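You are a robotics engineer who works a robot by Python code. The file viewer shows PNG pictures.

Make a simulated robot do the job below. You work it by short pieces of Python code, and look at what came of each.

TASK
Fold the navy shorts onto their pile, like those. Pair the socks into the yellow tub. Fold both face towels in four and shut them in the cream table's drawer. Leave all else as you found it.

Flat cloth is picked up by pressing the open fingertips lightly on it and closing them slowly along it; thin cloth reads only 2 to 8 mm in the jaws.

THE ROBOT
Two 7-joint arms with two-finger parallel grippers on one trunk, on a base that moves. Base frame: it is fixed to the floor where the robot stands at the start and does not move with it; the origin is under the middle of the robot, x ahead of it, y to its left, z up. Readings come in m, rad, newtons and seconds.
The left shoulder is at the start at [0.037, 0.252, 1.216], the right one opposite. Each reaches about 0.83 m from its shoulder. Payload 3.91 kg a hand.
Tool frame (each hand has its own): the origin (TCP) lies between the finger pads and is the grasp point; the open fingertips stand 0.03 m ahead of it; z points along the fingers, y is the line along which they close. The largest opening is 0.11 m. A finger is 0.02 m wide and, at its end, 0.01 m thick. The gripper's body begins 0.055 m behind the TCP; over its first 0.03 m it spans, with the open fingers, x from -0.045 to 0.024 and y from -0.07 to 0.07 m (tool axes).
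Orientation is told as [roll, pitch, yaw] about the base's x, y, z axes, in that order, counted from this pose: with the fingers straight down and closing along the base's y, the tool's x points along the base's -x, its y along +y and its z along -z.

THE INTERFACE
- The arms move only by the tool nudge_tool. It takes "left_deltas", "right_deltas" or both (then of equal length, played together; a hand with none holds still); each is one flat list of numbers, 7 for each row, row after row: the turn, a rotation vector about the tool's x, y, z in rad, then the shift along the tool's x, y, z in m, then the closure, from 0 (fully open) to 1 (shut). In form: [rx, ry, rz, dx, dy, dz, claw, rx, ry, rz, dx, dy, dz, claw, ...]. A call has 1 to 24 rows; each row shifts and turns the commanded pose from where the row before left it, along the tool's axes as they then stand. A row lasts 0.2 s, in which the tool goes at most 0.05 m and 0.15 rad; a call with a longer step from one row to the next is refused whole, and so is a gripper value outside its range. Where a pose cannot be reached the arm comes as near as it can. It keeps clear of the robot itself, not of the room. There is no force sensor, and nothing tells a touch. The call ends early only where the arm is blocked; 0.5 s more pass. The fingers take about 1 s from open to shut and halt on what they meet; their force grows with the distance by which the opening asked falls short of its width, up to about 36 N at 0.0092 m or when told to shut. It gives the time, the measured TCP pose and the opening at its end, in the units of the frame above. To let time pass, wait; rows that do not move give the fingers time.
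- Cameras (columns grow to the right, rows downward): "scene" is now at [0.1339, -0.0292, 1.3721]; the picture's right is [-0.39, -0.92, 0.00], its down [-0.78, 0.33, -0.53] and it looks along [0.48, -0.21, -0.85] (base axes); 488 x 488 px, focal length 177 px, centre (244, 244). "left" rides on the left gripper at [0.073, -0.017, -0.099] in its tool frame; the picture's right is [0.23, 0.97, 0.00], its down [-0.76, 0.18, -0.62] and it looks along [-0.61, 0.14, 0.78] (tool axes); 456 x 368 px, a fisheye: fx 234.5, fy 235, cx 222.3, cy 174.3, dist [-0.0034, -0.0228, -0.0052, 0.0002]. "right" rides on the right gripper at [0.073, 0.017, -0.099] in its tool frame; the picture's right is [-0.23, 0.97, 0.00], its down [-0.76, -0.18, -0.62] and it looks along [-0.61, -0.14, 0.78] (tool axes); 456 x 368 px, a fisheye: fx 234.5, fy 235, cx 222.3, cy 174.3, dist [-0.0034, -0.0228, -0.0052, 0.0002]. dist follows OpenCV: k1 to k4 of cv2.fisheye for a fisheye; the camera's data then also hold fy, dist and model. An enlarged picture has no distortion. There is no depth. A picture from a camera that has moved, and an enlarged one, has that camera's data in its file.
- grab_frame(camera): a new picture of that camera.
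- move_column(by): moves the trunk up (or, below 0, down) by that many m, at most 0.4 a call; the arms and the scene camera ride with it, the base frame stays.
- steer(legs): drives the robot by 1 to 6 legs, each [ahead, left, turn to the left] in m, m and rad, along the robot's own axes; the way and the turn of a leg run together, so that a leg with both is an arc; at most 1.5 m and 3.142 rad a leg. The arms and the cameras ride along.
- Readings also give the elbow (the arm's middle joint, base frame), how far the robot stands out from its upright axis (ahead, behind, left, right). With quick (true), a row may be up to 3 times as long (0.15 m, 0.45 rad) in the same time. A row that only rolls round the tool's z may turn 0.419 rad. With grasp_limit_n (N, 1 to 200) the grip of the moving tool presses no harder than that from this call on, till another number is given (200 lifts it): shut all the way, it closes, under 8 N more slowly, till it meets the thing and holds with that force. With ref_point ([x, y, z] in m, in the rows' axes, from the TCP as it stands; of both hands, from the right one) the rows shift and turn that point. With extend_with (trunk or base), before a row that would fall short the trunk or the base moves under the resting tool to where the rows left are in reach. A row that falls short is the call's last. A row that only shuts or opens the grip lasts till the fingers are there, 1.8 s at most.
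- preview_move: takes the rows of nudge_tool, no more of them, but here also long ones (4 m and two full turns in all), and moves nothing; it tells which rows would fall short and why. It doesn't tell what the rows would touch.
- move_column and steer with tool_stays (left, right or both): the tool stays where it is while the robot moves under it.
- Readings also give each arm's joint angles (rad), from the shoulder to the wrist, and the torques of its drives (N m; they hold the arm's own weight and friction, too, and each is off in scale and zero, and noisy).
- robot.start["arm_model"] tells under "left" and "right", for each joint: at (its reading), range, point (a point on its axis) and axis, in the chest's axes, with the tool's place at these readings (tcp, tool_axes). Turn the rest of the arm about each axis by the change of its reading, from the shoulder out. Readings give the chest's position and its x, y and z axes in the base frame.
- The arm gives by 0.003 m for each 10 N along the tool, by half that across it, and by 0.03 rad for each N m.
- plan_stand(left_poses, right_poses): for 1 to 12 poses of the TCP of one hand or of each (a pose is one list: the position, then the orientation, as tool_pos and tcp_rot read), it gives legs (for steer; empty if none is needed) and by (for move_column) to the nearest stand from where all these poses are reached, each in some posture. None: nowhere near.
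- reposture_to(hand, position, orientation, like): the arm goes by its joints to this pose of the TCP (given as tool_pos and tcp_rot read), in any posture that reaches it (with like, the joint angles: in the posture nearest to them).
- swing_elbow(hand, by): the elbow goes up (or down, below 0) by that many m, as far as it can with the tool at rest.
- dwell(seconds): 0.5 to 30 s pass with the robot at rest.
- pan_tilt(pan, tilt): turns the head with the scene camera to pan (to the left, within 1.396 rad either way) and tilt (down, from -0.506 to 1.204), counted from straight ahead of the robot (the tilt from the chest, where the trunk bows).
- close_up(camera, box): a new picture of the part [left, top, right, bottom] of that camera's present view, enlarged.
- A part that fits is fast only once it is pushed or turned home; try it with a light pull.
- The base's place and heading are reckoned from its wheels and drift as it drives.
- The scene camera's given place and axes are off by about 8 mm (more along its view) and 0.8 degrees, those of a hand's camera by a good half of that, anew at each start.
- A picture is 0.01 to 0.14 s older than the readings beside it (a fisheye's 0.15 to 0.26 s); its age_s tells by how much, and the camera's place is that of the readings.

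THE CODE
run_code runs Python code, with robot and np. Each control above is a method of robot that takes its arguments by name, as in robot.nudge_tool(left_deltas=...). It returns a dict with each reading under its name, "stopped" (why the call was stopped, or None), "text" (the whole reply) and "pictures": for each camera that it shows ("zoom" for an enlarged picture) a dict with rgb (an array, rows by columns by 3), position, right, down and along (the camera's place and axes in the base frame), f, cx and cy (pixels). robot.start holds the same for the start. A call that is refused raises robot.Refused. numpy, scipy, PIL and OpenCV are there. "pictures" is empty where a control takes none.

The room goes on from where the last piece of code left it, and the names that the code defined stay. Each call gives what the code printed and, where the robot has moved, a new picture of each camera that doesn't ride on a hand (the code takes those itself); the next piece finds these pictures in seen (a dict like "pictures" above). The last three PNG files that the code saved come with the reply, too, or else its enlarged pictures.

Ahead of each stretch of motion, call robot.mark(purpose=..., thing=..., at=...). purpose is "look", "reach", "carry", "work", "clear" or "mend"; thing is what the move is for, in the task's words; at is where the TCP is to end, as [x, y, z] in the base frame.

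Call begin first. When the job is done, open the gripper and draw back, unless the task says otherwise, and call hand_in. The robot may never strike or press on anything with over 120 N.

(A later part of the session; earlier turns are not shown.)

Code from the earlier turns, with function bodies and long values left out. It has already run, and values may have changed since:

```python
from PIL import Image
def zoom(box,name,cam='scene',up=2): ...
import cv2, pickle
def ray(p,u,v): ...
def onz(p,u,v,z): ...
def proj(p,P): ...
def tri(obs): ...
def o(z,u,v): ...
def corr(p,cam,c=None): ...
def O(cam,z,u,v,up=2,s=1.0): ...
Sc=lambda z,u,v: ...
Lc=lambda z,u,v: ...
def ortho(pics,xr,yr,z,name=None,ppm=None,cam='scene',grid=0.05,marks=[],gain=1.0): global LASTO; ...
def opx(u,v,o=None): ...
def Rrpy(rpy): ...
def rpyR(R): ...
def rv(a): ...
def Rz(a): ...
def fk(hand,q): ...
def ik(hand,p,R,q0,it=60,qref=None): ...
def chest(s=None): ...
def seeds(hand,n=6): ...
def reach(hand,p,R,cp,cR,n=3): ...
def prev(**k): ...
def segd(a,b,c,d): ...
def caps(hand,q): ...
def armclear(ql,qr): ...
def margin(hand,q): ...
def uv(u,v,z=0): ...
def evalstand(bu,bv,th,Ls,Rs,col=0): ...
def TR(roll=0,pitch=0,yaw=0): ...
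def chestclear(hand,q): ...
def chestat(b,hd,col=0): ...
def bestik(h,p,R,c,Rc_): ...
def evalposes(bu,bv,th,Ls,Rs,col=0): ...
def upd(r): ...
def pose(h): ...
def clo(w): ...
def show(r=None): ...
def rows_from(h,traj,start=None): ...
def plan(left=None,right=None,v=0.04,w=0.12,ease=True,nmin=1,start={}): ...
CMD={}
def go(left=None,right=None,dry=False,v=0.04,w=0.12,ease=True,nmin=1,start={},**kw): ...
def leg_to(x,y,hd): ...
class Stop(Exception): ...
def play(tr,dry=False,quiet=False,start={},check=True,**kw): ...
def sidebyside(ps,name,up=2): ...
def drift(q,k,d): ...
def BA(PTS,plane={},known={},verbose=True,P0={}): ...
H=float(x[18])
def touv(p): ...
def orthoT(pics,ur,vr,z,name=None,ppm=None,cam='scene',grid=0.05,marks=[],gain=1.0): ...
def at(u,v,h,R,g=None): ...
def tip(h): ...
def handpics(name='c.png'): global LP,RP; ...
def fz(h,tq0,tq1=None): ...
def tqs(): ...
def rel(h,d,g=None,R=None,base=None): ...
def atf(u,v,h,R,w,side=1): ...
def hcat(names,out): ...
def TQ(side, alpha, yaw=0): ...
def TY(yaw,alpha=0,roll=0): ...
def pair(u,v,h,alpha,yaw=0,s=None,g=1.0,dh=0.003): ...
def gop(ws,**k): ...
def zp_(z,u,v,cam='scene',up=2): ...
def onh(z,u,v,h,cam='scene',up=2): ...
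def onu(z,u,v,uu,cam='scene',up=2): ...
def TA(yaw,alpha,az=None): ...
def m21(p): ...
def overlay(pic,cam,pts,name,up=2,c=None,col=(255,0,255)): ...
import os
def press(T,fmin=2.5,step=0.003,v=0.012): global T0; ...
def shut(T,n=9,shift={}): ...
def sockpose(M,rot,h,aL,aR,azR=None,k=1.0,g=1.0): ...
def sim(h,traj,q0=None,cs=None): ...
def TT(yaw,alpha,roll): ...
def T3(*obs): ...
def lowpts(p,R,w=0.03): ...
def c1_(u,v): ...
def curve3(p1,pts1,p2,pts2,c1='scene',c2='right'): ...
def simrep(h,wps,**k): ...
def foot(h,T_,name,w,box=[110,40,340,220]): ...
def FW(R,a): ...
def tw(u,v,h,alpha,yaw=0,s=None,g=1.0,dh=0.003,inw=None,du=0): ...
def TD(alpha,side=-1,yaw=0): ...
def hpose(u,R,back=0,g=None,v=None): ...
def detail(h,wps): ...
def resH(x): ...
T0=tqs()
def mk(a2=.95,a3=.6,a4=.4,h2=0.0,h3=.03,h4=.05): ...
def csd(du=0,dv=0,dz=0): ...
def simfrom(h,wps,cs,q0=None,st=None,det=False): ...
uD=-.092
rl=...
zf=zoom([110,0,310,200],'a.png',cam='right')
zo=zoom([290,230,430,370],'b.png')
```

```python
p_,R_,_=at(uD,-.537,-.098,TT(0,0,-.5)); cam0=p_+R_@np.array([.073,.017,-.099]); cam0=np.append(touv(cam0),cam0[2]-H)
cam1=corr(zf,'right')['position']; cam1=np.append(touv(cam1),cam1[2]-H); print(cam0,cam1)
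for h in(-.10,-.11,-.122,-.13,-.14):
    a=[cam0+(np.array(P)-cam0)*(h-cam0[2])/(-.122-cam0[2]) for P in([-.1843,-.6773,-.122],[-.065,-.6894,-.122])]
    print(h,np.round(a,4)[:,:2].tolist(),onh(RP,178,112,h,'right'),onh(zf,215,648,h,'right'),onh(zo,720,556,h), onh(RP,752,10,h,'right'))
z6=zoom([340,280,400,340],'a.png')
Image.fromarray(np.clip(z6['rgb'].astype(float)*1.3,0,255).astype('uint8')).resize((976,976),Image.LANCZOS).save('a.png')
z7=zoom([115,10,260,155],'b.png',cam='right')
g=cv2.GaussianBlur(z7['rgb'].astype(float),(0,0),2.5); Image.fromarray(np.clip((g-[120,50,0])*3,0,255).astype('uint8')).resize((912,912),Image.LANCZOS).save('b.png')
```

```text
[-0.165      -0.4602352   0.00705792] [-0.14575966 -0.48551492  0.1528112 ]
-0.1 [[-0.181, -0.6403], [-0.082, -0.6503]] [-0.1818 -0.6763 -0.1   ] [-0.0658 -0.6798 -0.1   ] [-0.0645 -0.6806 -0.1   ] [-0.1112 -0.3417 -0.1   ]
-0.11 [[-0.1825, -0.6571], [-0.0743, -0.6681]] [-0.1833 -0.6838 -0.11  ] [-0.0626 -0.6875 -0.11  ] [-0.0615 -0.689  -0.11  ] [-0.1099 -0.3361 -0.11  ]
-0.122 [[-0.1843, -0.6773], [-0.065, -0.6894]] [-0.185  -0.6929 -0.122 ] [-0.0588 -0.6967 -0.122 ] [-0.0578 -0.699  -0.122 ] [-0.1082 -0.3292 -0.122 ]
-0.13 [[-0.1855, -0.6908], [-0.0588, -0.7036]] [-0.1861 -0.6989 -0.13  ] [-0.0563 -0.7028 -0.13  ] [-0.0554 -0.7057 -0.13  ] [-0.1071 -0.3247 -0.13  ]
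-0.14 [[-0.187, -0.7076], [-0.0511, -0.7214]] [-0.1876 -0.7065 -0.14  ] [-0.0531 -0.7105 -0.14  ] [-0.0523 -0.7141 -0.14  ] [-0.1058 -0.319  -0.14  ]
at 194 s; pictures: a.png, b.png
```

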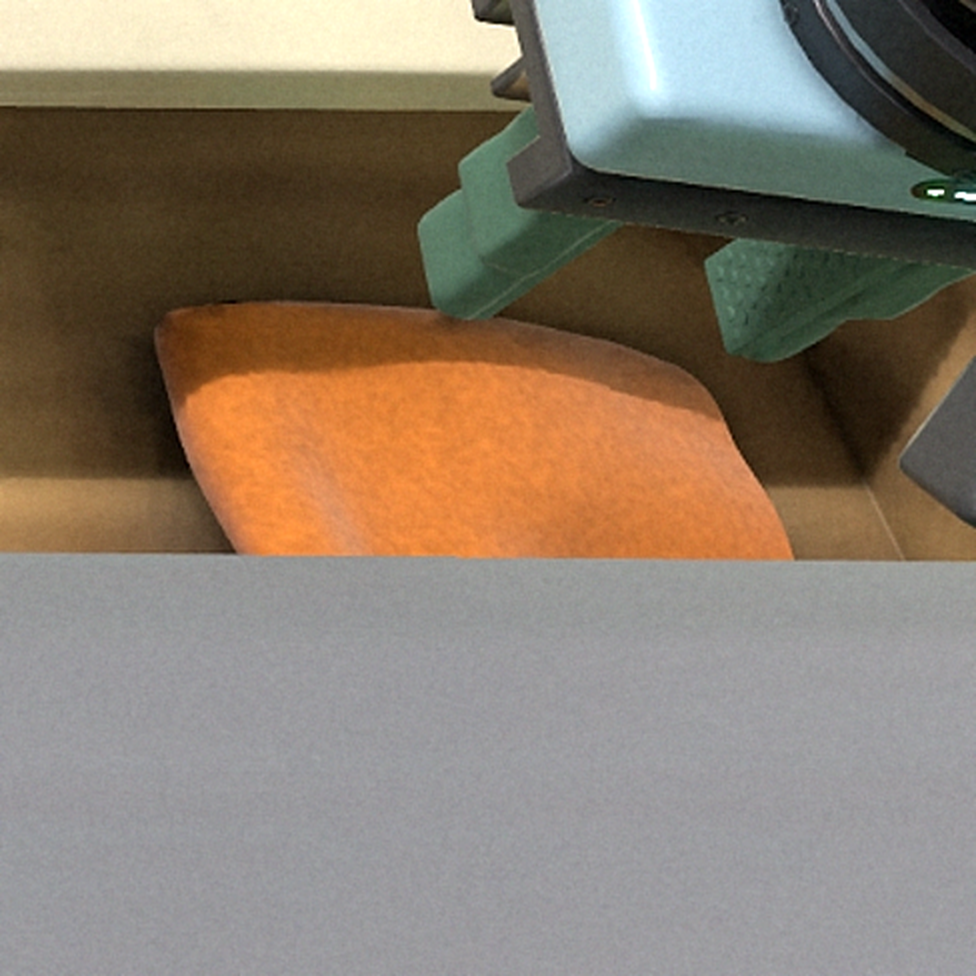

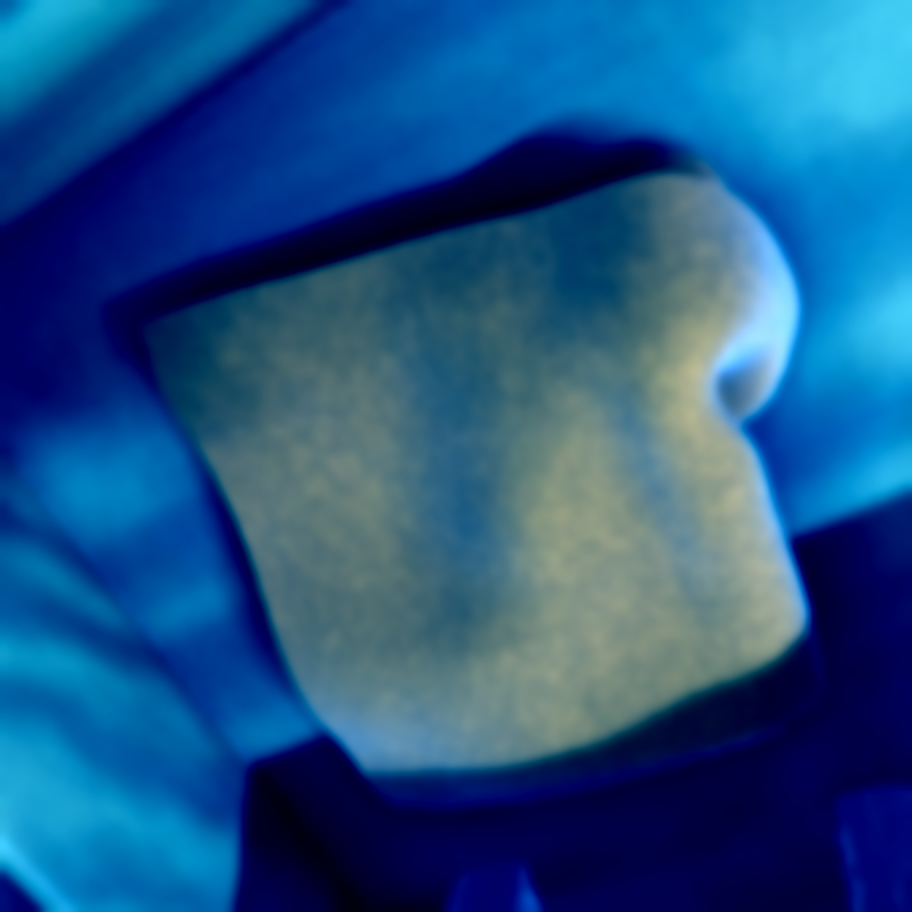

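```python
RP_=TA(0,.17)
uP,vP=-.058,-.534
ap=[at(-.063,-.533,-.04,TA(-.05,.13),clo(.01)),at(uP,vP,-.085,RP_,1.0)]
dr=[at(uP,vP+.047,-.124,RP_)]
robot.mark(purpose='mend',thing='orange face towel (smooth the fold)',at=[float(x) for x in dr[-1][0]])
q,s=simfrom('right',ap+[at(uP,vP,-.124,RP_)]+dr,chest())
go(right=ap,v=.035)
T=press({'right':[uP,vP,-.123,RP_]},fmin=3.5,step=.004,v=.015)
zf=zoom([60,0,400,340],'a.png',cam='right'); handpics()
```

```text
err 0.0 margin 0.54 wall [0.078 0.153 0.221 0.201] chest 0.27 [ 0.66  1.07 -1.1   1.7   0.79 -0.9   0.72]
right err mm [0.3 0.1 0.7] rot 0.004 w 0.0
right h -0.123 lag 0.0035 F [-0.7 -1.3 11.9]
at 197 s; pictures: scene, a.png, c.png
```

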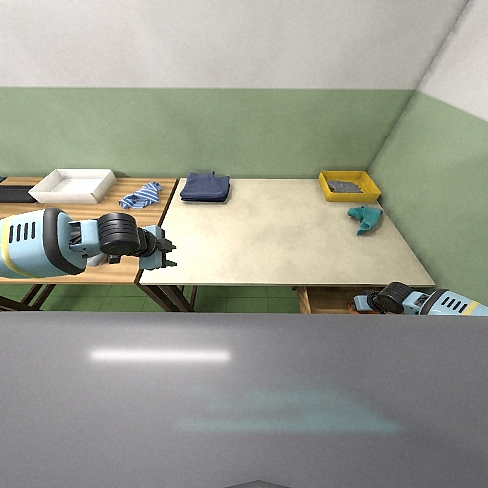

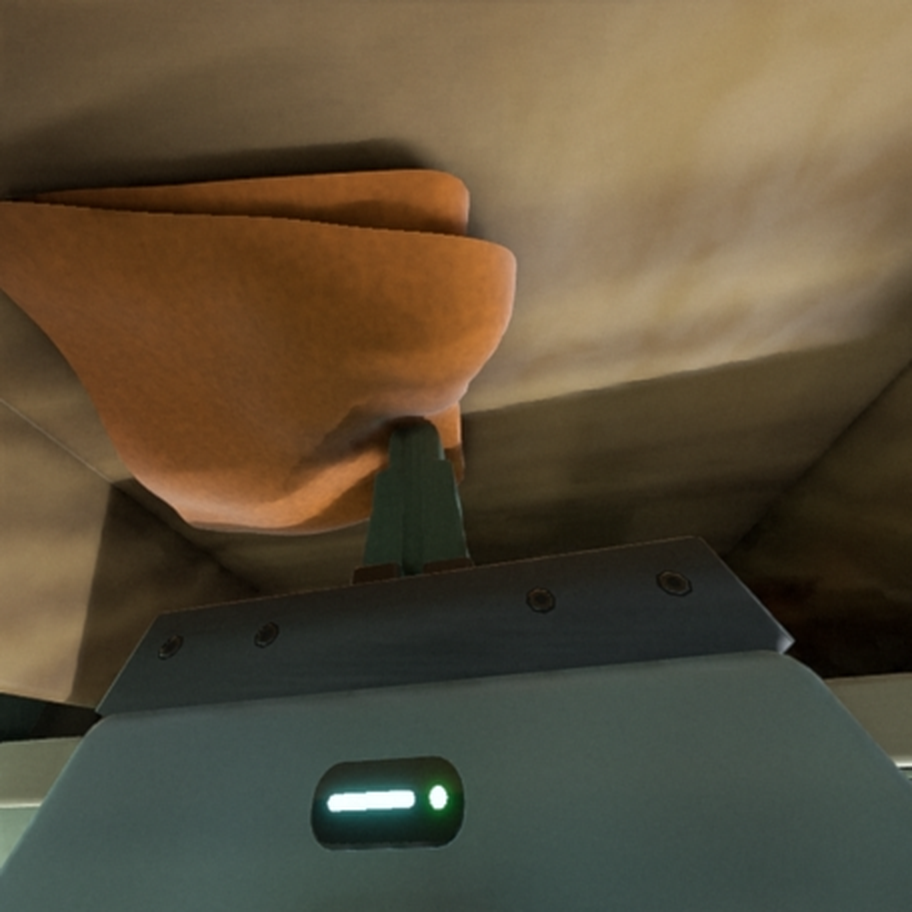

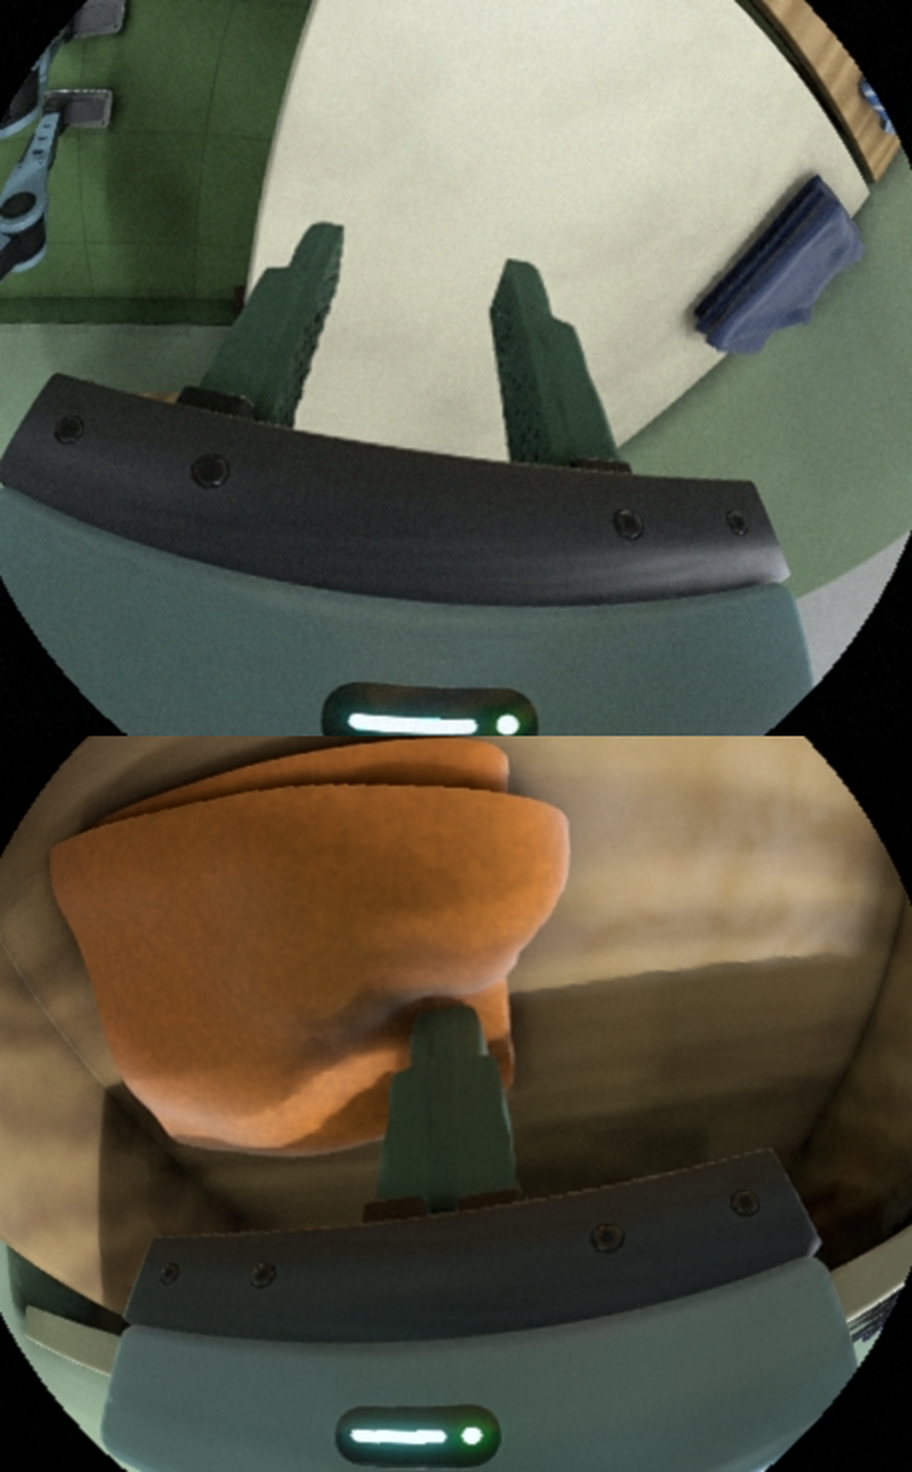

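```python
RP0=RP
go(right=[at(uP,vP+.004,-.1218,RP_),at(uP,vP+.047,-.1218,RP_)],v=.009,start={'right':CMD['right']})
print(tip('right'),fz('right',T0['right']))
zf=zoom([20,0,360,340],'a.png',cam='right'); handpics()
```

```text
right err mm [ 0.8 -1.7  2.7] rot 0.006 w 0.0
[-0.05695029 -0.48871512 -0.11908055] [-2.07048255 -5.52647927 12.25461581]
at 199 s; pictures: scene, a.png, c.png
```

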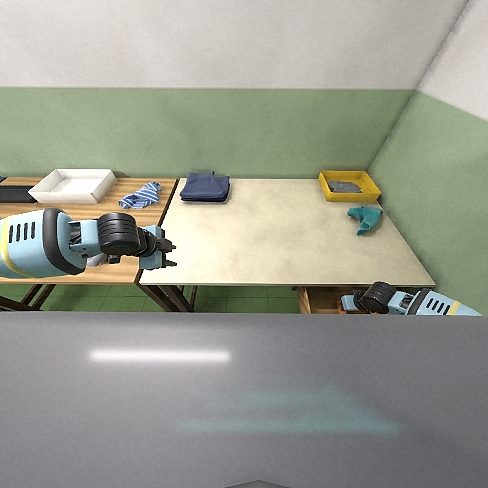

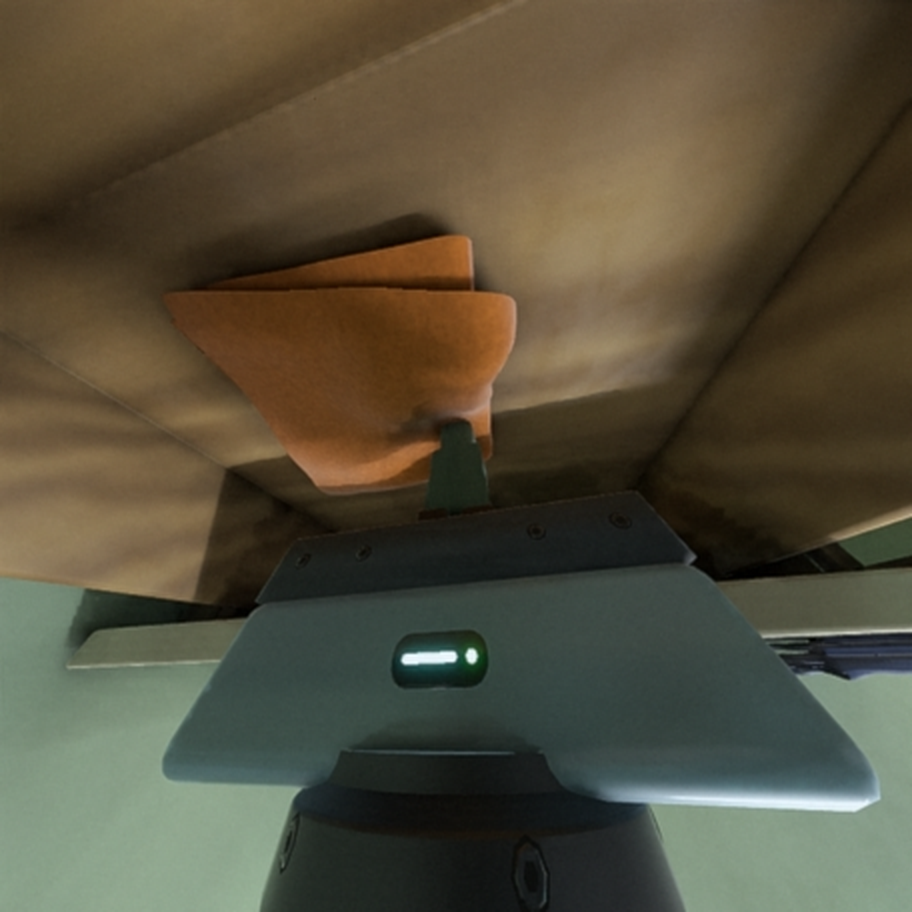

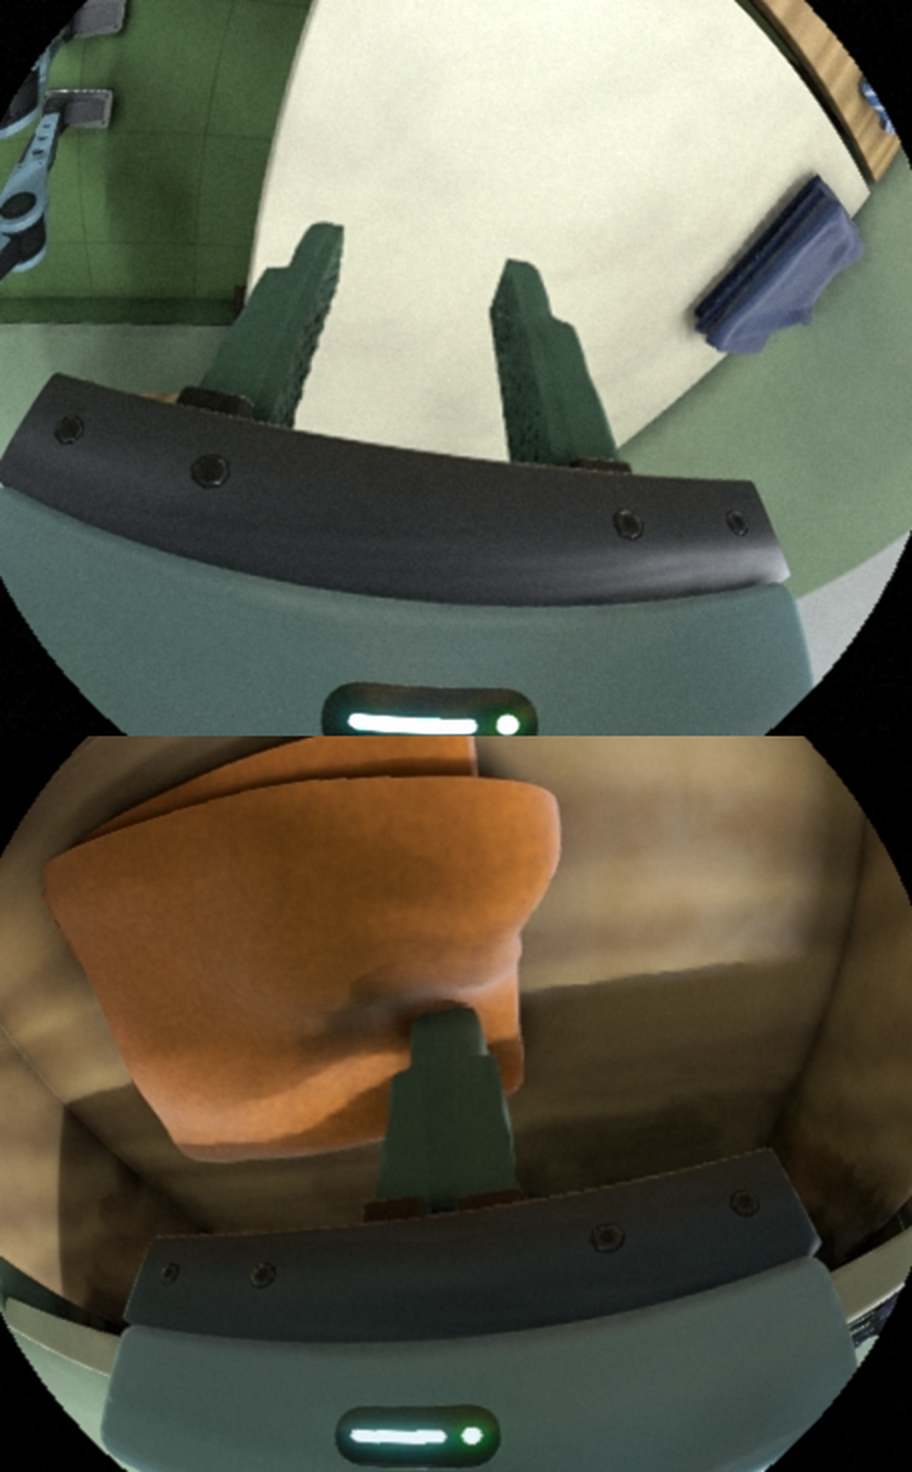

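```python
up=[at(uP-.004,vP+.047,-.08,RP_),at(-.068,-.52,-.01,TA(-.1,.12),clo(.03)),at(-.06,-.55,.035,TA(-.2,.1),clo(.04))]
robot.mark(purpose='clear',thing='orange face towel',at=[float(x) for x in up[-1][0]])
go(right=up,v=.035,start={'right':CMD['right']})
zf=zoom([120,0,320,200],'a.png',cam='right'); z6=zoom([330,275,400,345],'c.png'); handpics('t.png'); os.remove('t.png')
orthoT([('right',RP)],(-.2,.02),(-.72,-.42),H-.11,'b.png',ppm=3000,grid=.02)
```

```text
right err mm [-0.1 -0.2  0.3] rot 0.003 w 0.0403
at 201 s; pictures: scene, a.png, c.png, b.png
```

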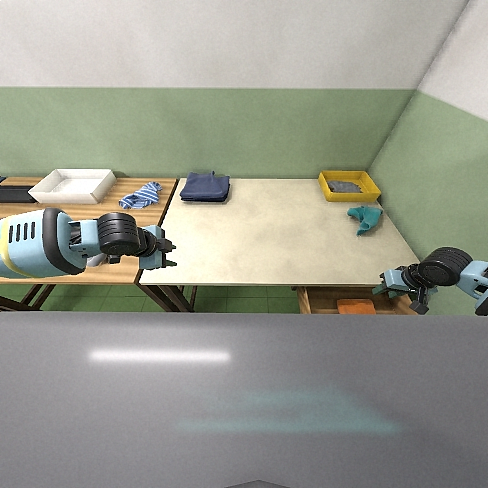

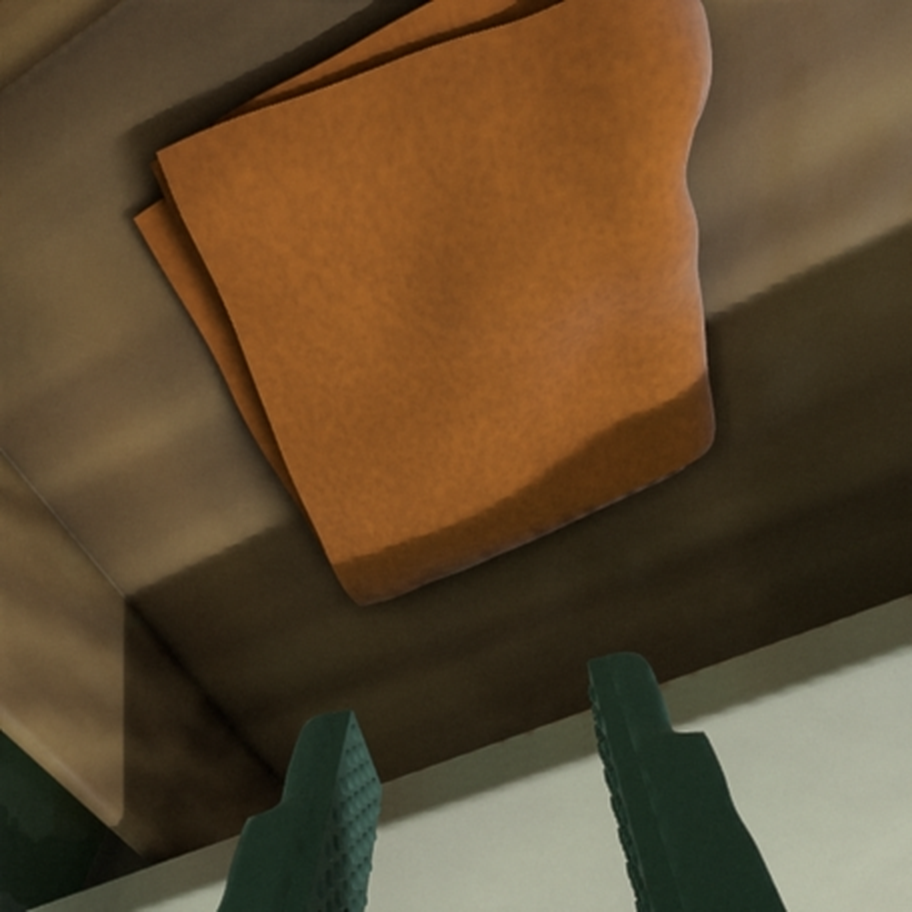

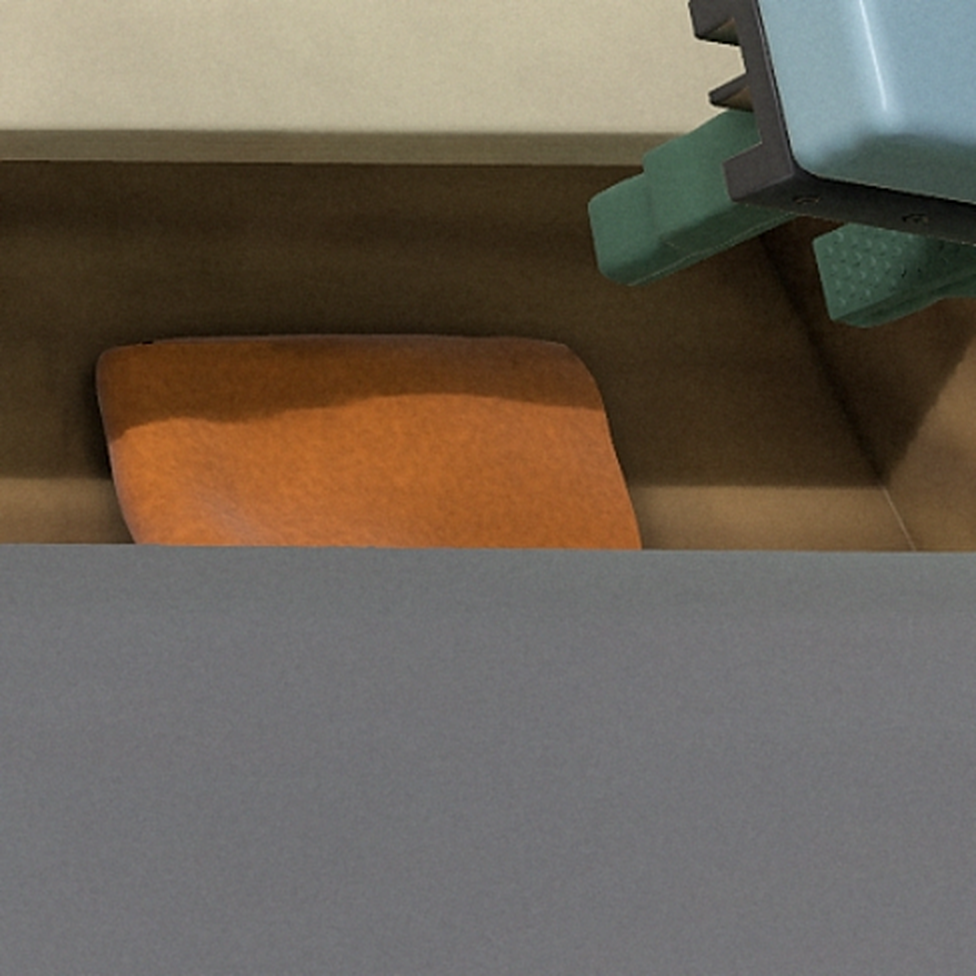

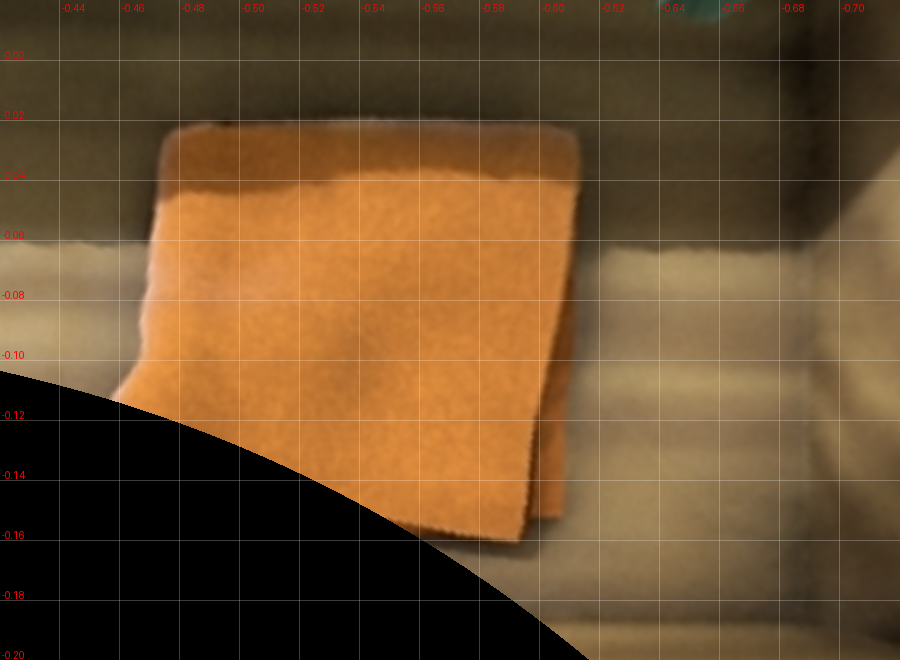

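```python
RQ=TA(0,.1); uQ,vQ=-.088,-.565
robot.mark(purpose='carry',thing='orange face towel (to the right side of the drawer)',at=[float(x) for x in at(uQ,vQ-.052,-.121,RQ)[0]])
w=[at(-.078,-.56,-.03,TA(-.07,.1),clo(.01)),at(uQ,vQ,-.09,RQ,1.0),at(uQ,vQ,-.1205,RQ)]
simfrom('right',w+[at(uQ,vQ-.052,-.121,RQ)],chest())
go(right=w[:2],v=.035)
T=press({'right':[uQ,vQ,-.1215,RQ]},fmin=3.5,step=.003,v=.015)
h_=T['right'][2]
go(right=[at(uQ,vQ-.053,h_,RQ)],v=.011,start={'right':CMD['right']})
print(tip('right'),fz('right',T0['right']))
robot.mark(purpose='clear',thing='orange face towel',at=[float(x) for x in at(-.075,-.615,.035,TA(-.2,.1))[0]])
go(right=[at(uQ,vQ-.053,-.08,RQ),at(-.085,-.615,-.01,TA(-.1,.1),clo(.025)),at(-.075,-.612,.035,TA(-.2,.1),clo(.04))],v=.035,start={'right':CMD['right']})
zf=zoom([130,0,330,200],'a.png',cam='right'); handpics('t.png'); os.remove('t.png')
orthoT([('right',RP)],(-.2,.02),(-.72,-.42),H-.11,'b.png',ppm=3000,grid=.02)
zt=zoom([335,190,395,250],'c.png')
```

```text
err 0.0 margin 0.57 wall [0.071 0.105 0.138 0.118] chest 0.3 [ 0.62  1.24 -1.08  1.49  1.18 -0.75  0.29]
right err mm [-0.4  0.  -0.8] rot 0.008 w 0.0
right h -0.1215 lag 0.0022 F [-0.5 -0.3  7.8]
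right err mm [0.6 0.3 1.7] rot 0.003 w 0.0
[-0.08729385 -0.61764993 -0.1197695 ] [-0.29349746  3.82284273  5.69615461]
right err mm [-0.5  0.3  0.3] rot 0.009 w 0.04
at 207 s; pictures: scene, a.png, b.png, c.png
```

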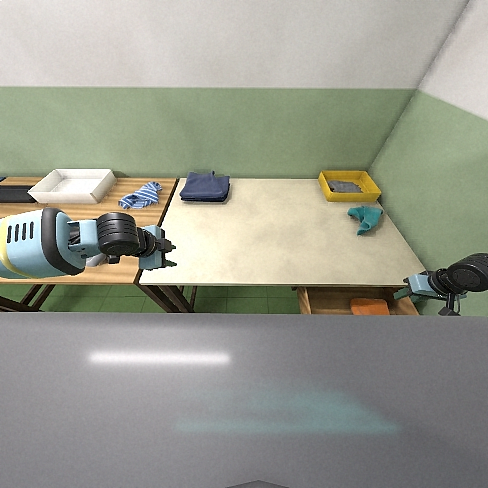

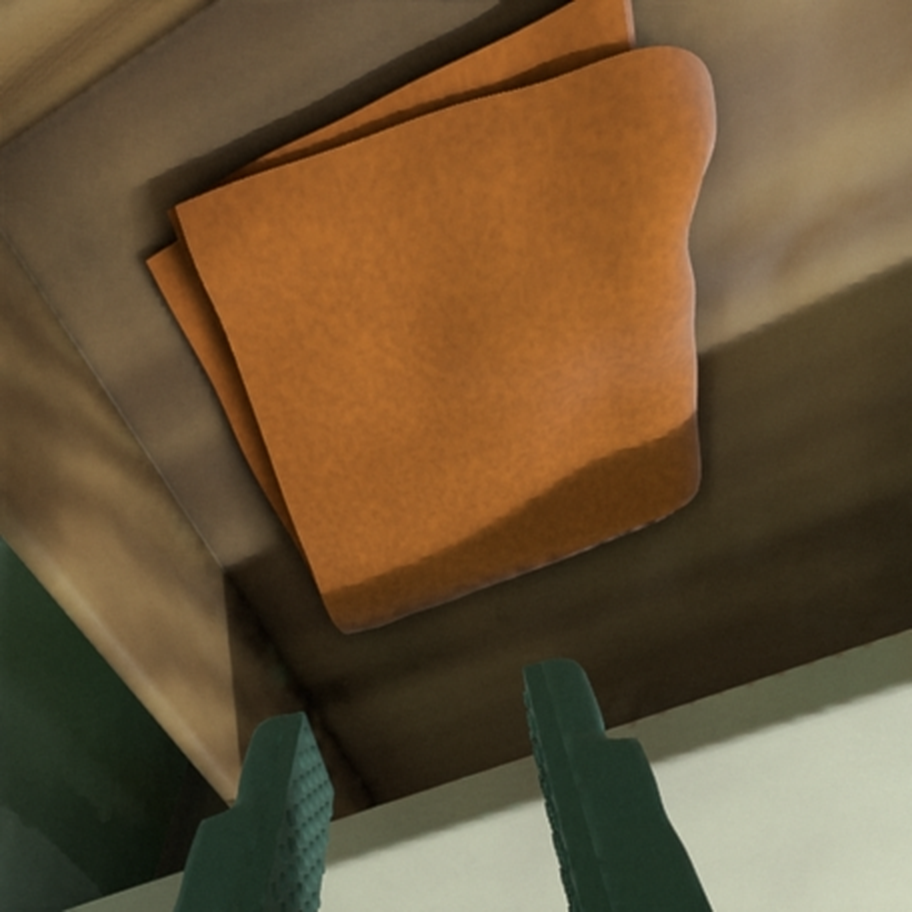

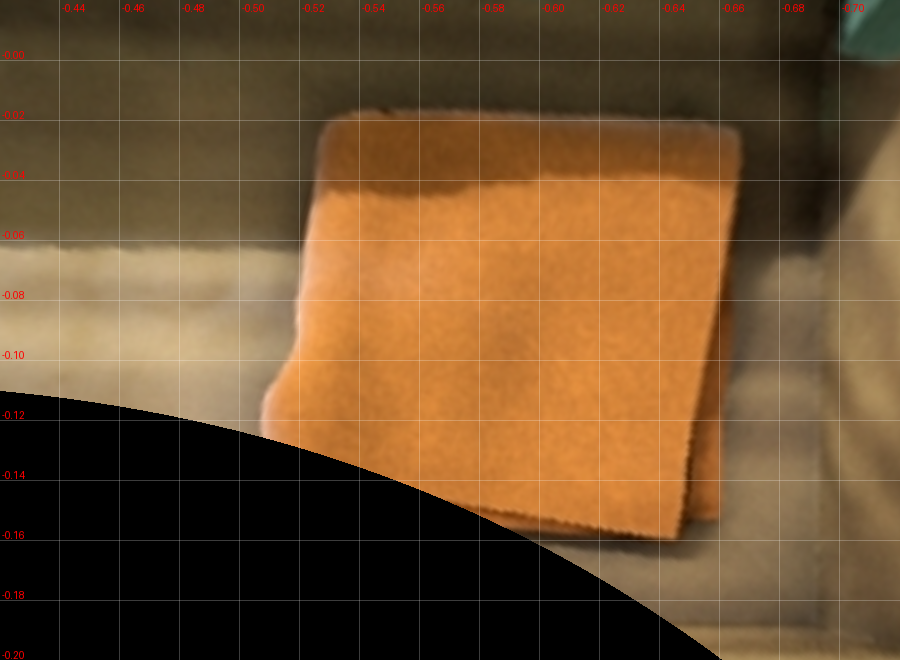

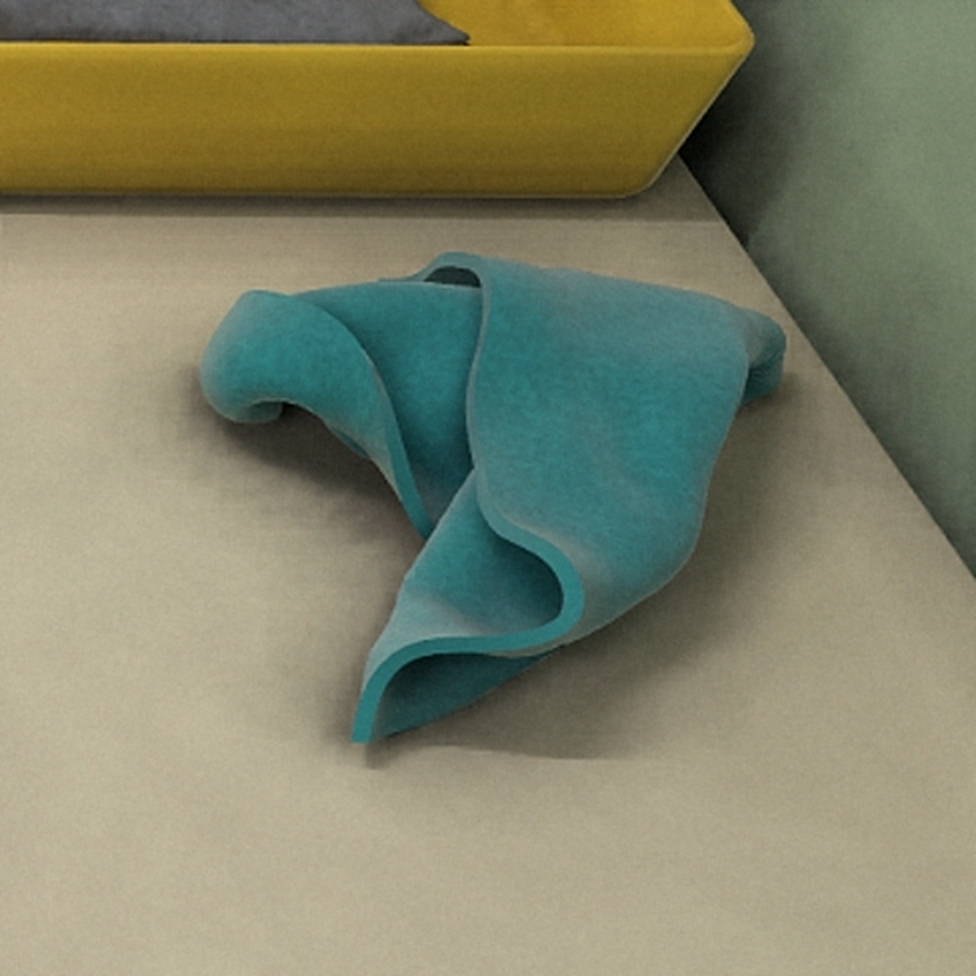

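```python
zt2=zoom([150,130,270,250],'a.png',cam='right')
print(onh(zt,360,742,.008),onh(zt,555,655,.003),onh(zt,390,665,.028),onh(zt,560,630,.028))
for yaw,al in[(-.93,.8),(-.8,.8),(-.93,.7)]:
    RA=TA(yaw,al); d=np.array([np.cos(yaw),np.sin(yaw)]); A_=np.array([.232,-.613])
    ap=[at(.03,-.575,.07,TA(-.5,.35)),at(*(A_-.06*d),.035,TA(yaw,al-.1)),at(*A_,.009,RA)]
    q,s=simfrom('right',ap,chest())
```

```text
[ 0.2282 -0.5977  0.008 ] [ 0.2644 -0.6703  0.003 ] [ 0.2385 -0.5998  0.028 ] [ 0.2511 -0.6517  0.028 ]
  err 0.0 margin 0.6 wall [0.065 0.108 0.161 0.137] chest 0.24 [ 1.16  0.6  -0.99  0.9   0.22 -1.06  1.43]
  err 0.0 margin 0.59 wall [0.065 0.108 0.161 0.137] chest 0.25 [ 1.12  0.66 -0.97  0.98  0.24 -0.99  1.33]
  err 0.0 margin 0.59 wall [0.065 0.108 0.161 0.137] chest 0.24 [ 1.2   0.59 -0.97  0.85  0.35 -1.07  1.32]
at 207 s; pictures: a.png
```

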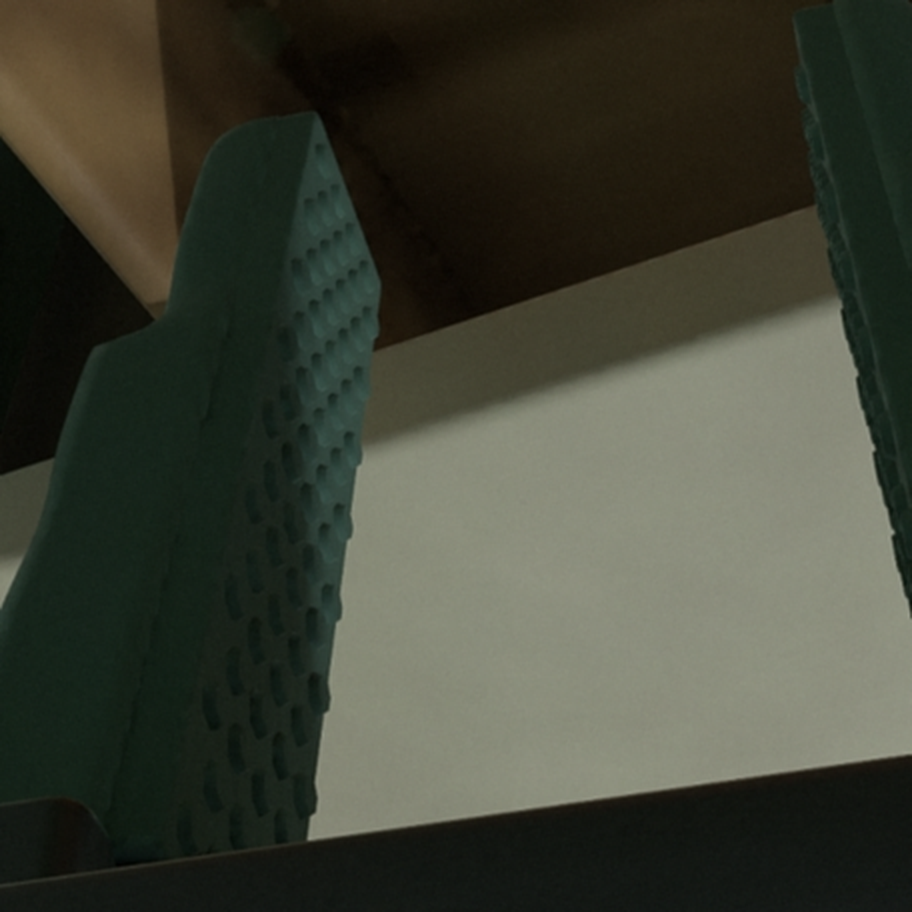

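```python
yawA=-.98; RA=TA(yawA,.8); dA=np.array([np.cos(yawA),np.sin(yawA)]); A_=np.array([.233,-.612])
ap=[at(.03,-.58,.065,TA(-.55,.35)),at(*(A_-.055*dA),.028,TA(yawA,.76),clo(.036))]
robot.mark(purpose='reach',thing='teal face towel',at=[float(x) for x in at(*A_,.009,RA)[0]])
go(right=ap,v=.045,w=.14)
zf=zoom([130,60,310,240],'a.png',cam='right'); zt=zoom([335,195,395,255],'b.png'); handpics()
```

```text
right err mm [0.2 0.2 1.7] rot 0.005 w 0.036
at 209 s; pictures: scene, a.png, b.png, c.png
```

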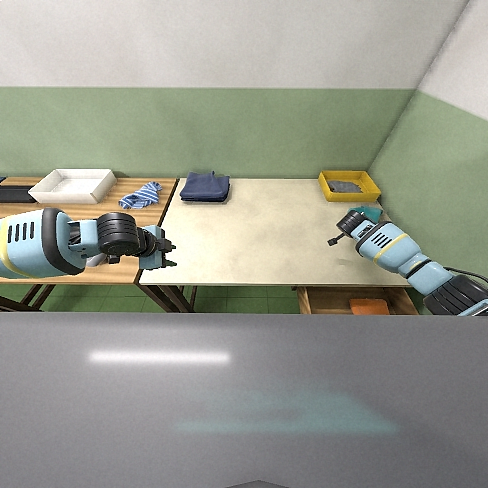

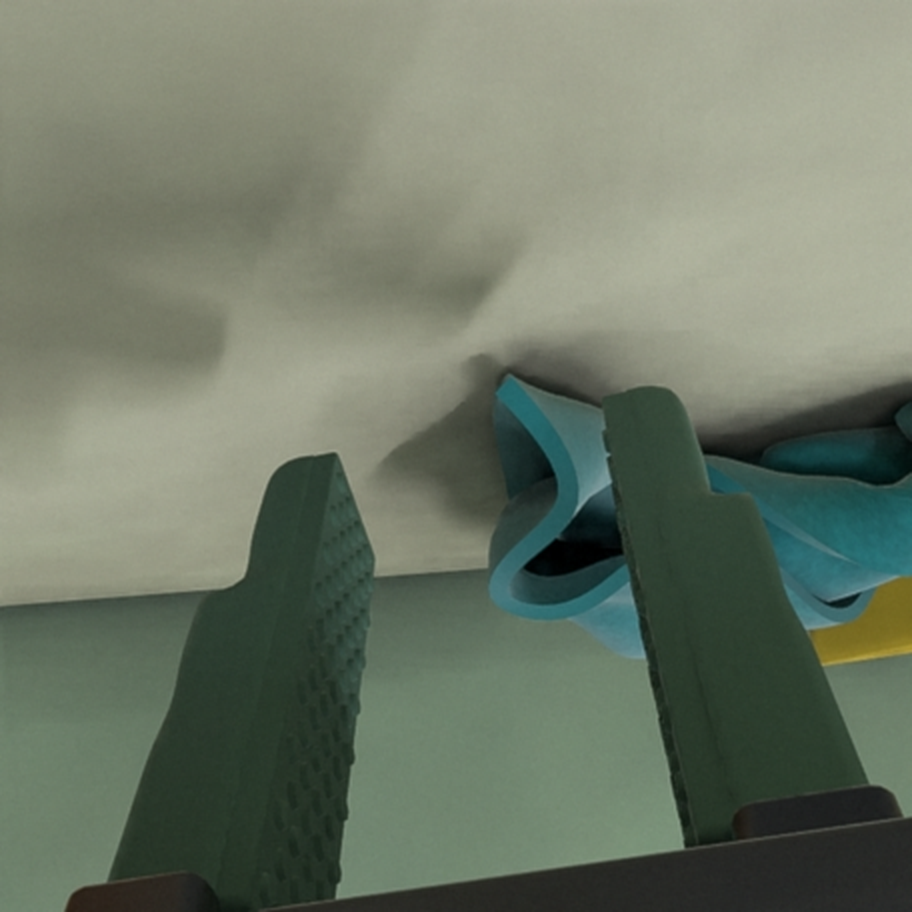

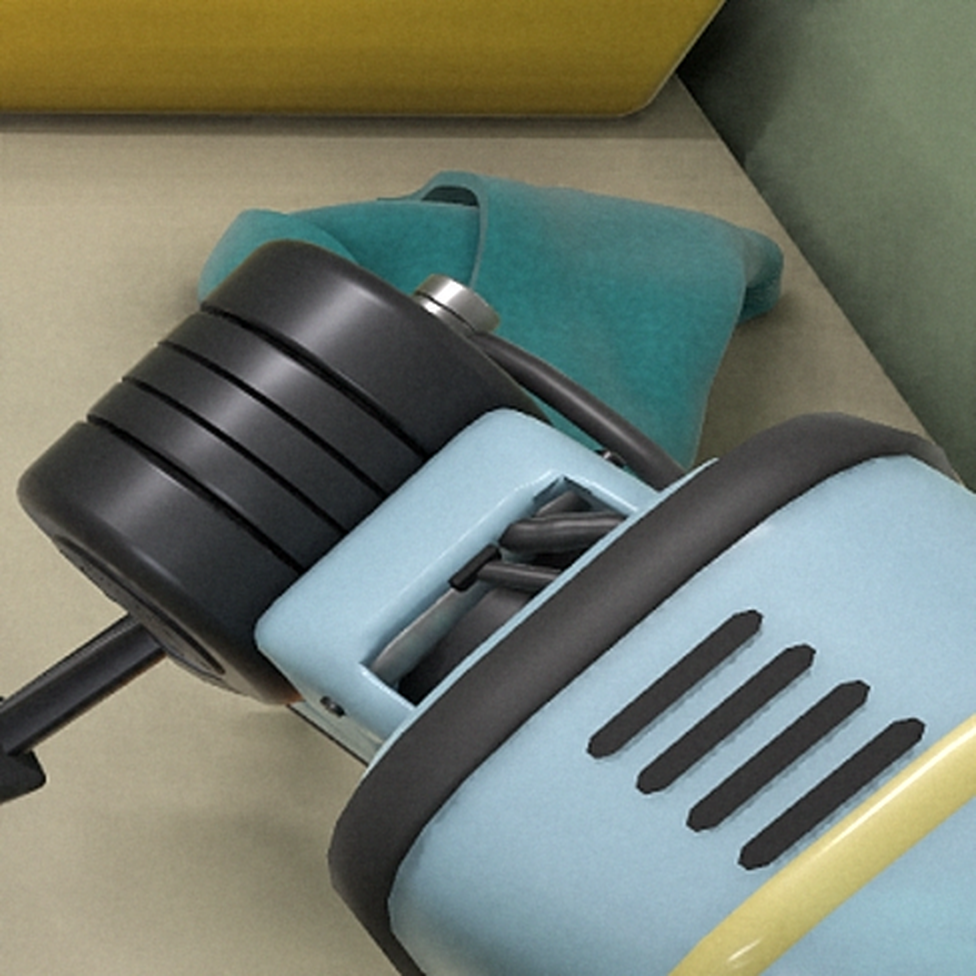

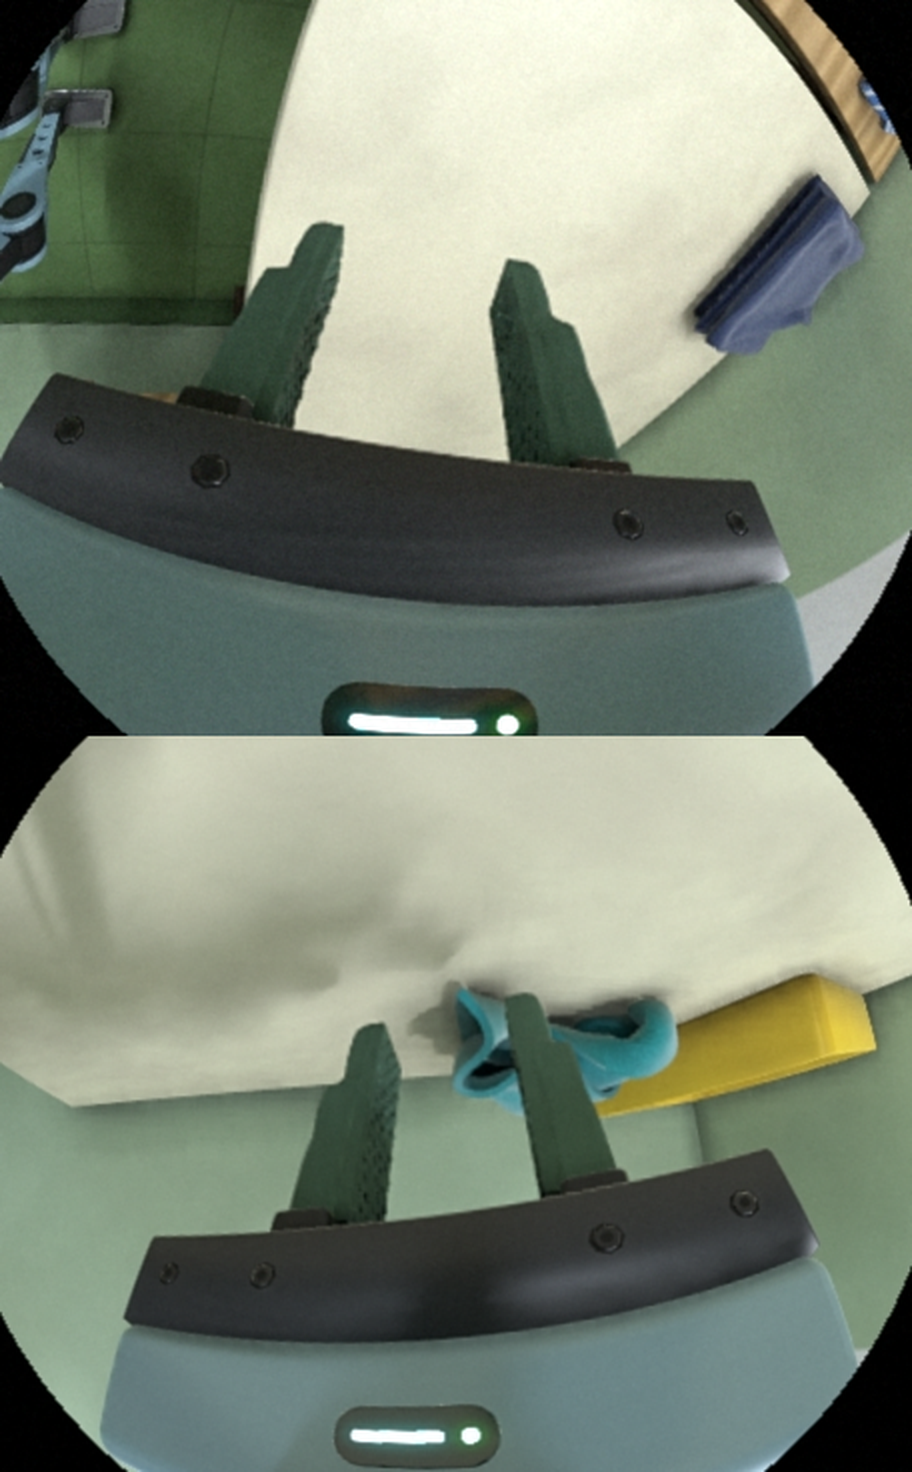

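```python
nA=np.array([-dA[1],dA[0]])
def rel(P): return np.round([(P[:2]-A_)@dA,(P[:2]-A_)@nA,P[2]],3)
def epi(z1,pt,z2,curve,c1='scene',c2='right'):
    C=np.array(curve,float); best=None
    for i in range(len(C)-1):
        for t in np.linspace(0,1,12):
            p=C[i]*(1-t)+C[i+1]*t; X,e=tri([zp_(z1,*pt,c1),zp_(z2,*p,c2)])
            if best is None or np.sum(e)<best[0]: best=(np.sum(e),np.append(touv(X),X[2]-H),p)
    return best
P,e=T3(zp_(zt,360,742-81),zp_(zf,504,382,'right')); print('A',P,e,rel(P))
curve=[(504,382),(535,420),(558,455),(568,490),(555,522),(525,550),(502,580),(510,602),(550,610),(590,600),(625,578)]
for pt in[(368,705),(385,672),(410,652),(460,643),(520,638),(565,620),(575,590),(545,548)]:
    b=epi(zt,(pt[0],pt[1]-81),zf,curve); print(pt,round(b[0],4),b[1].round(3),rel(b[1]),b[2].round())
print('bottom edge',rel(onh(zf,508,495,.003,'right')),rel(onh(zt,555,655-81,.003)),rel(onh(zt,460,705-81,.004)))
print(rel(tip('right')))
```

```text
A [ 0.228 -0.6    0.006] [0.001 0.001] [-0.013  0.003  0.006]
(368, 705) 0.0 [ 0.204 -0.569  0.051] [-0.052  0.     0.051] [506. 592.]
(385, 672) 0.0 [ 0.235 -0.597  0.029] [-0.012  0.01   0.029] [566. 496.]
(410, 652) 0.0001 [ 0.222 -0.586  0.052] [-0.027  0.005  0.052] [554. 609.]
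(460, 643) 0.0001 [ 0.26  -0.637  0.013] [0.036 0.009 0.013] [563. 471.]
(520, 638) 0.0001 [ 0.234 -0.626  0.043] [ 0.012 -0.006  0.043] [509. 598.]
(565, 620) 0.0001 [ 0.253 -0.653  0.03 ] [ 0.045 -0.007  0.03 ] [517. 561.]
(575, 590) 0.0 [ 0.276 -0.673  0.018] [0.075 0.001 0.018] [550. 527.]
(545, 548) 0.0002 [ 0.268 -0.648  0.042] [0.049 0.009 0.042] [590. 600.]
bottom edge [ 0.09  -0.01   0.003] [ 0.066 -0.007  0.003] [ 0.026 -0.003  0.004]
[-0.055  0.     0.03 ]
at 209 s; pictures: none, as the robot has not moved
```

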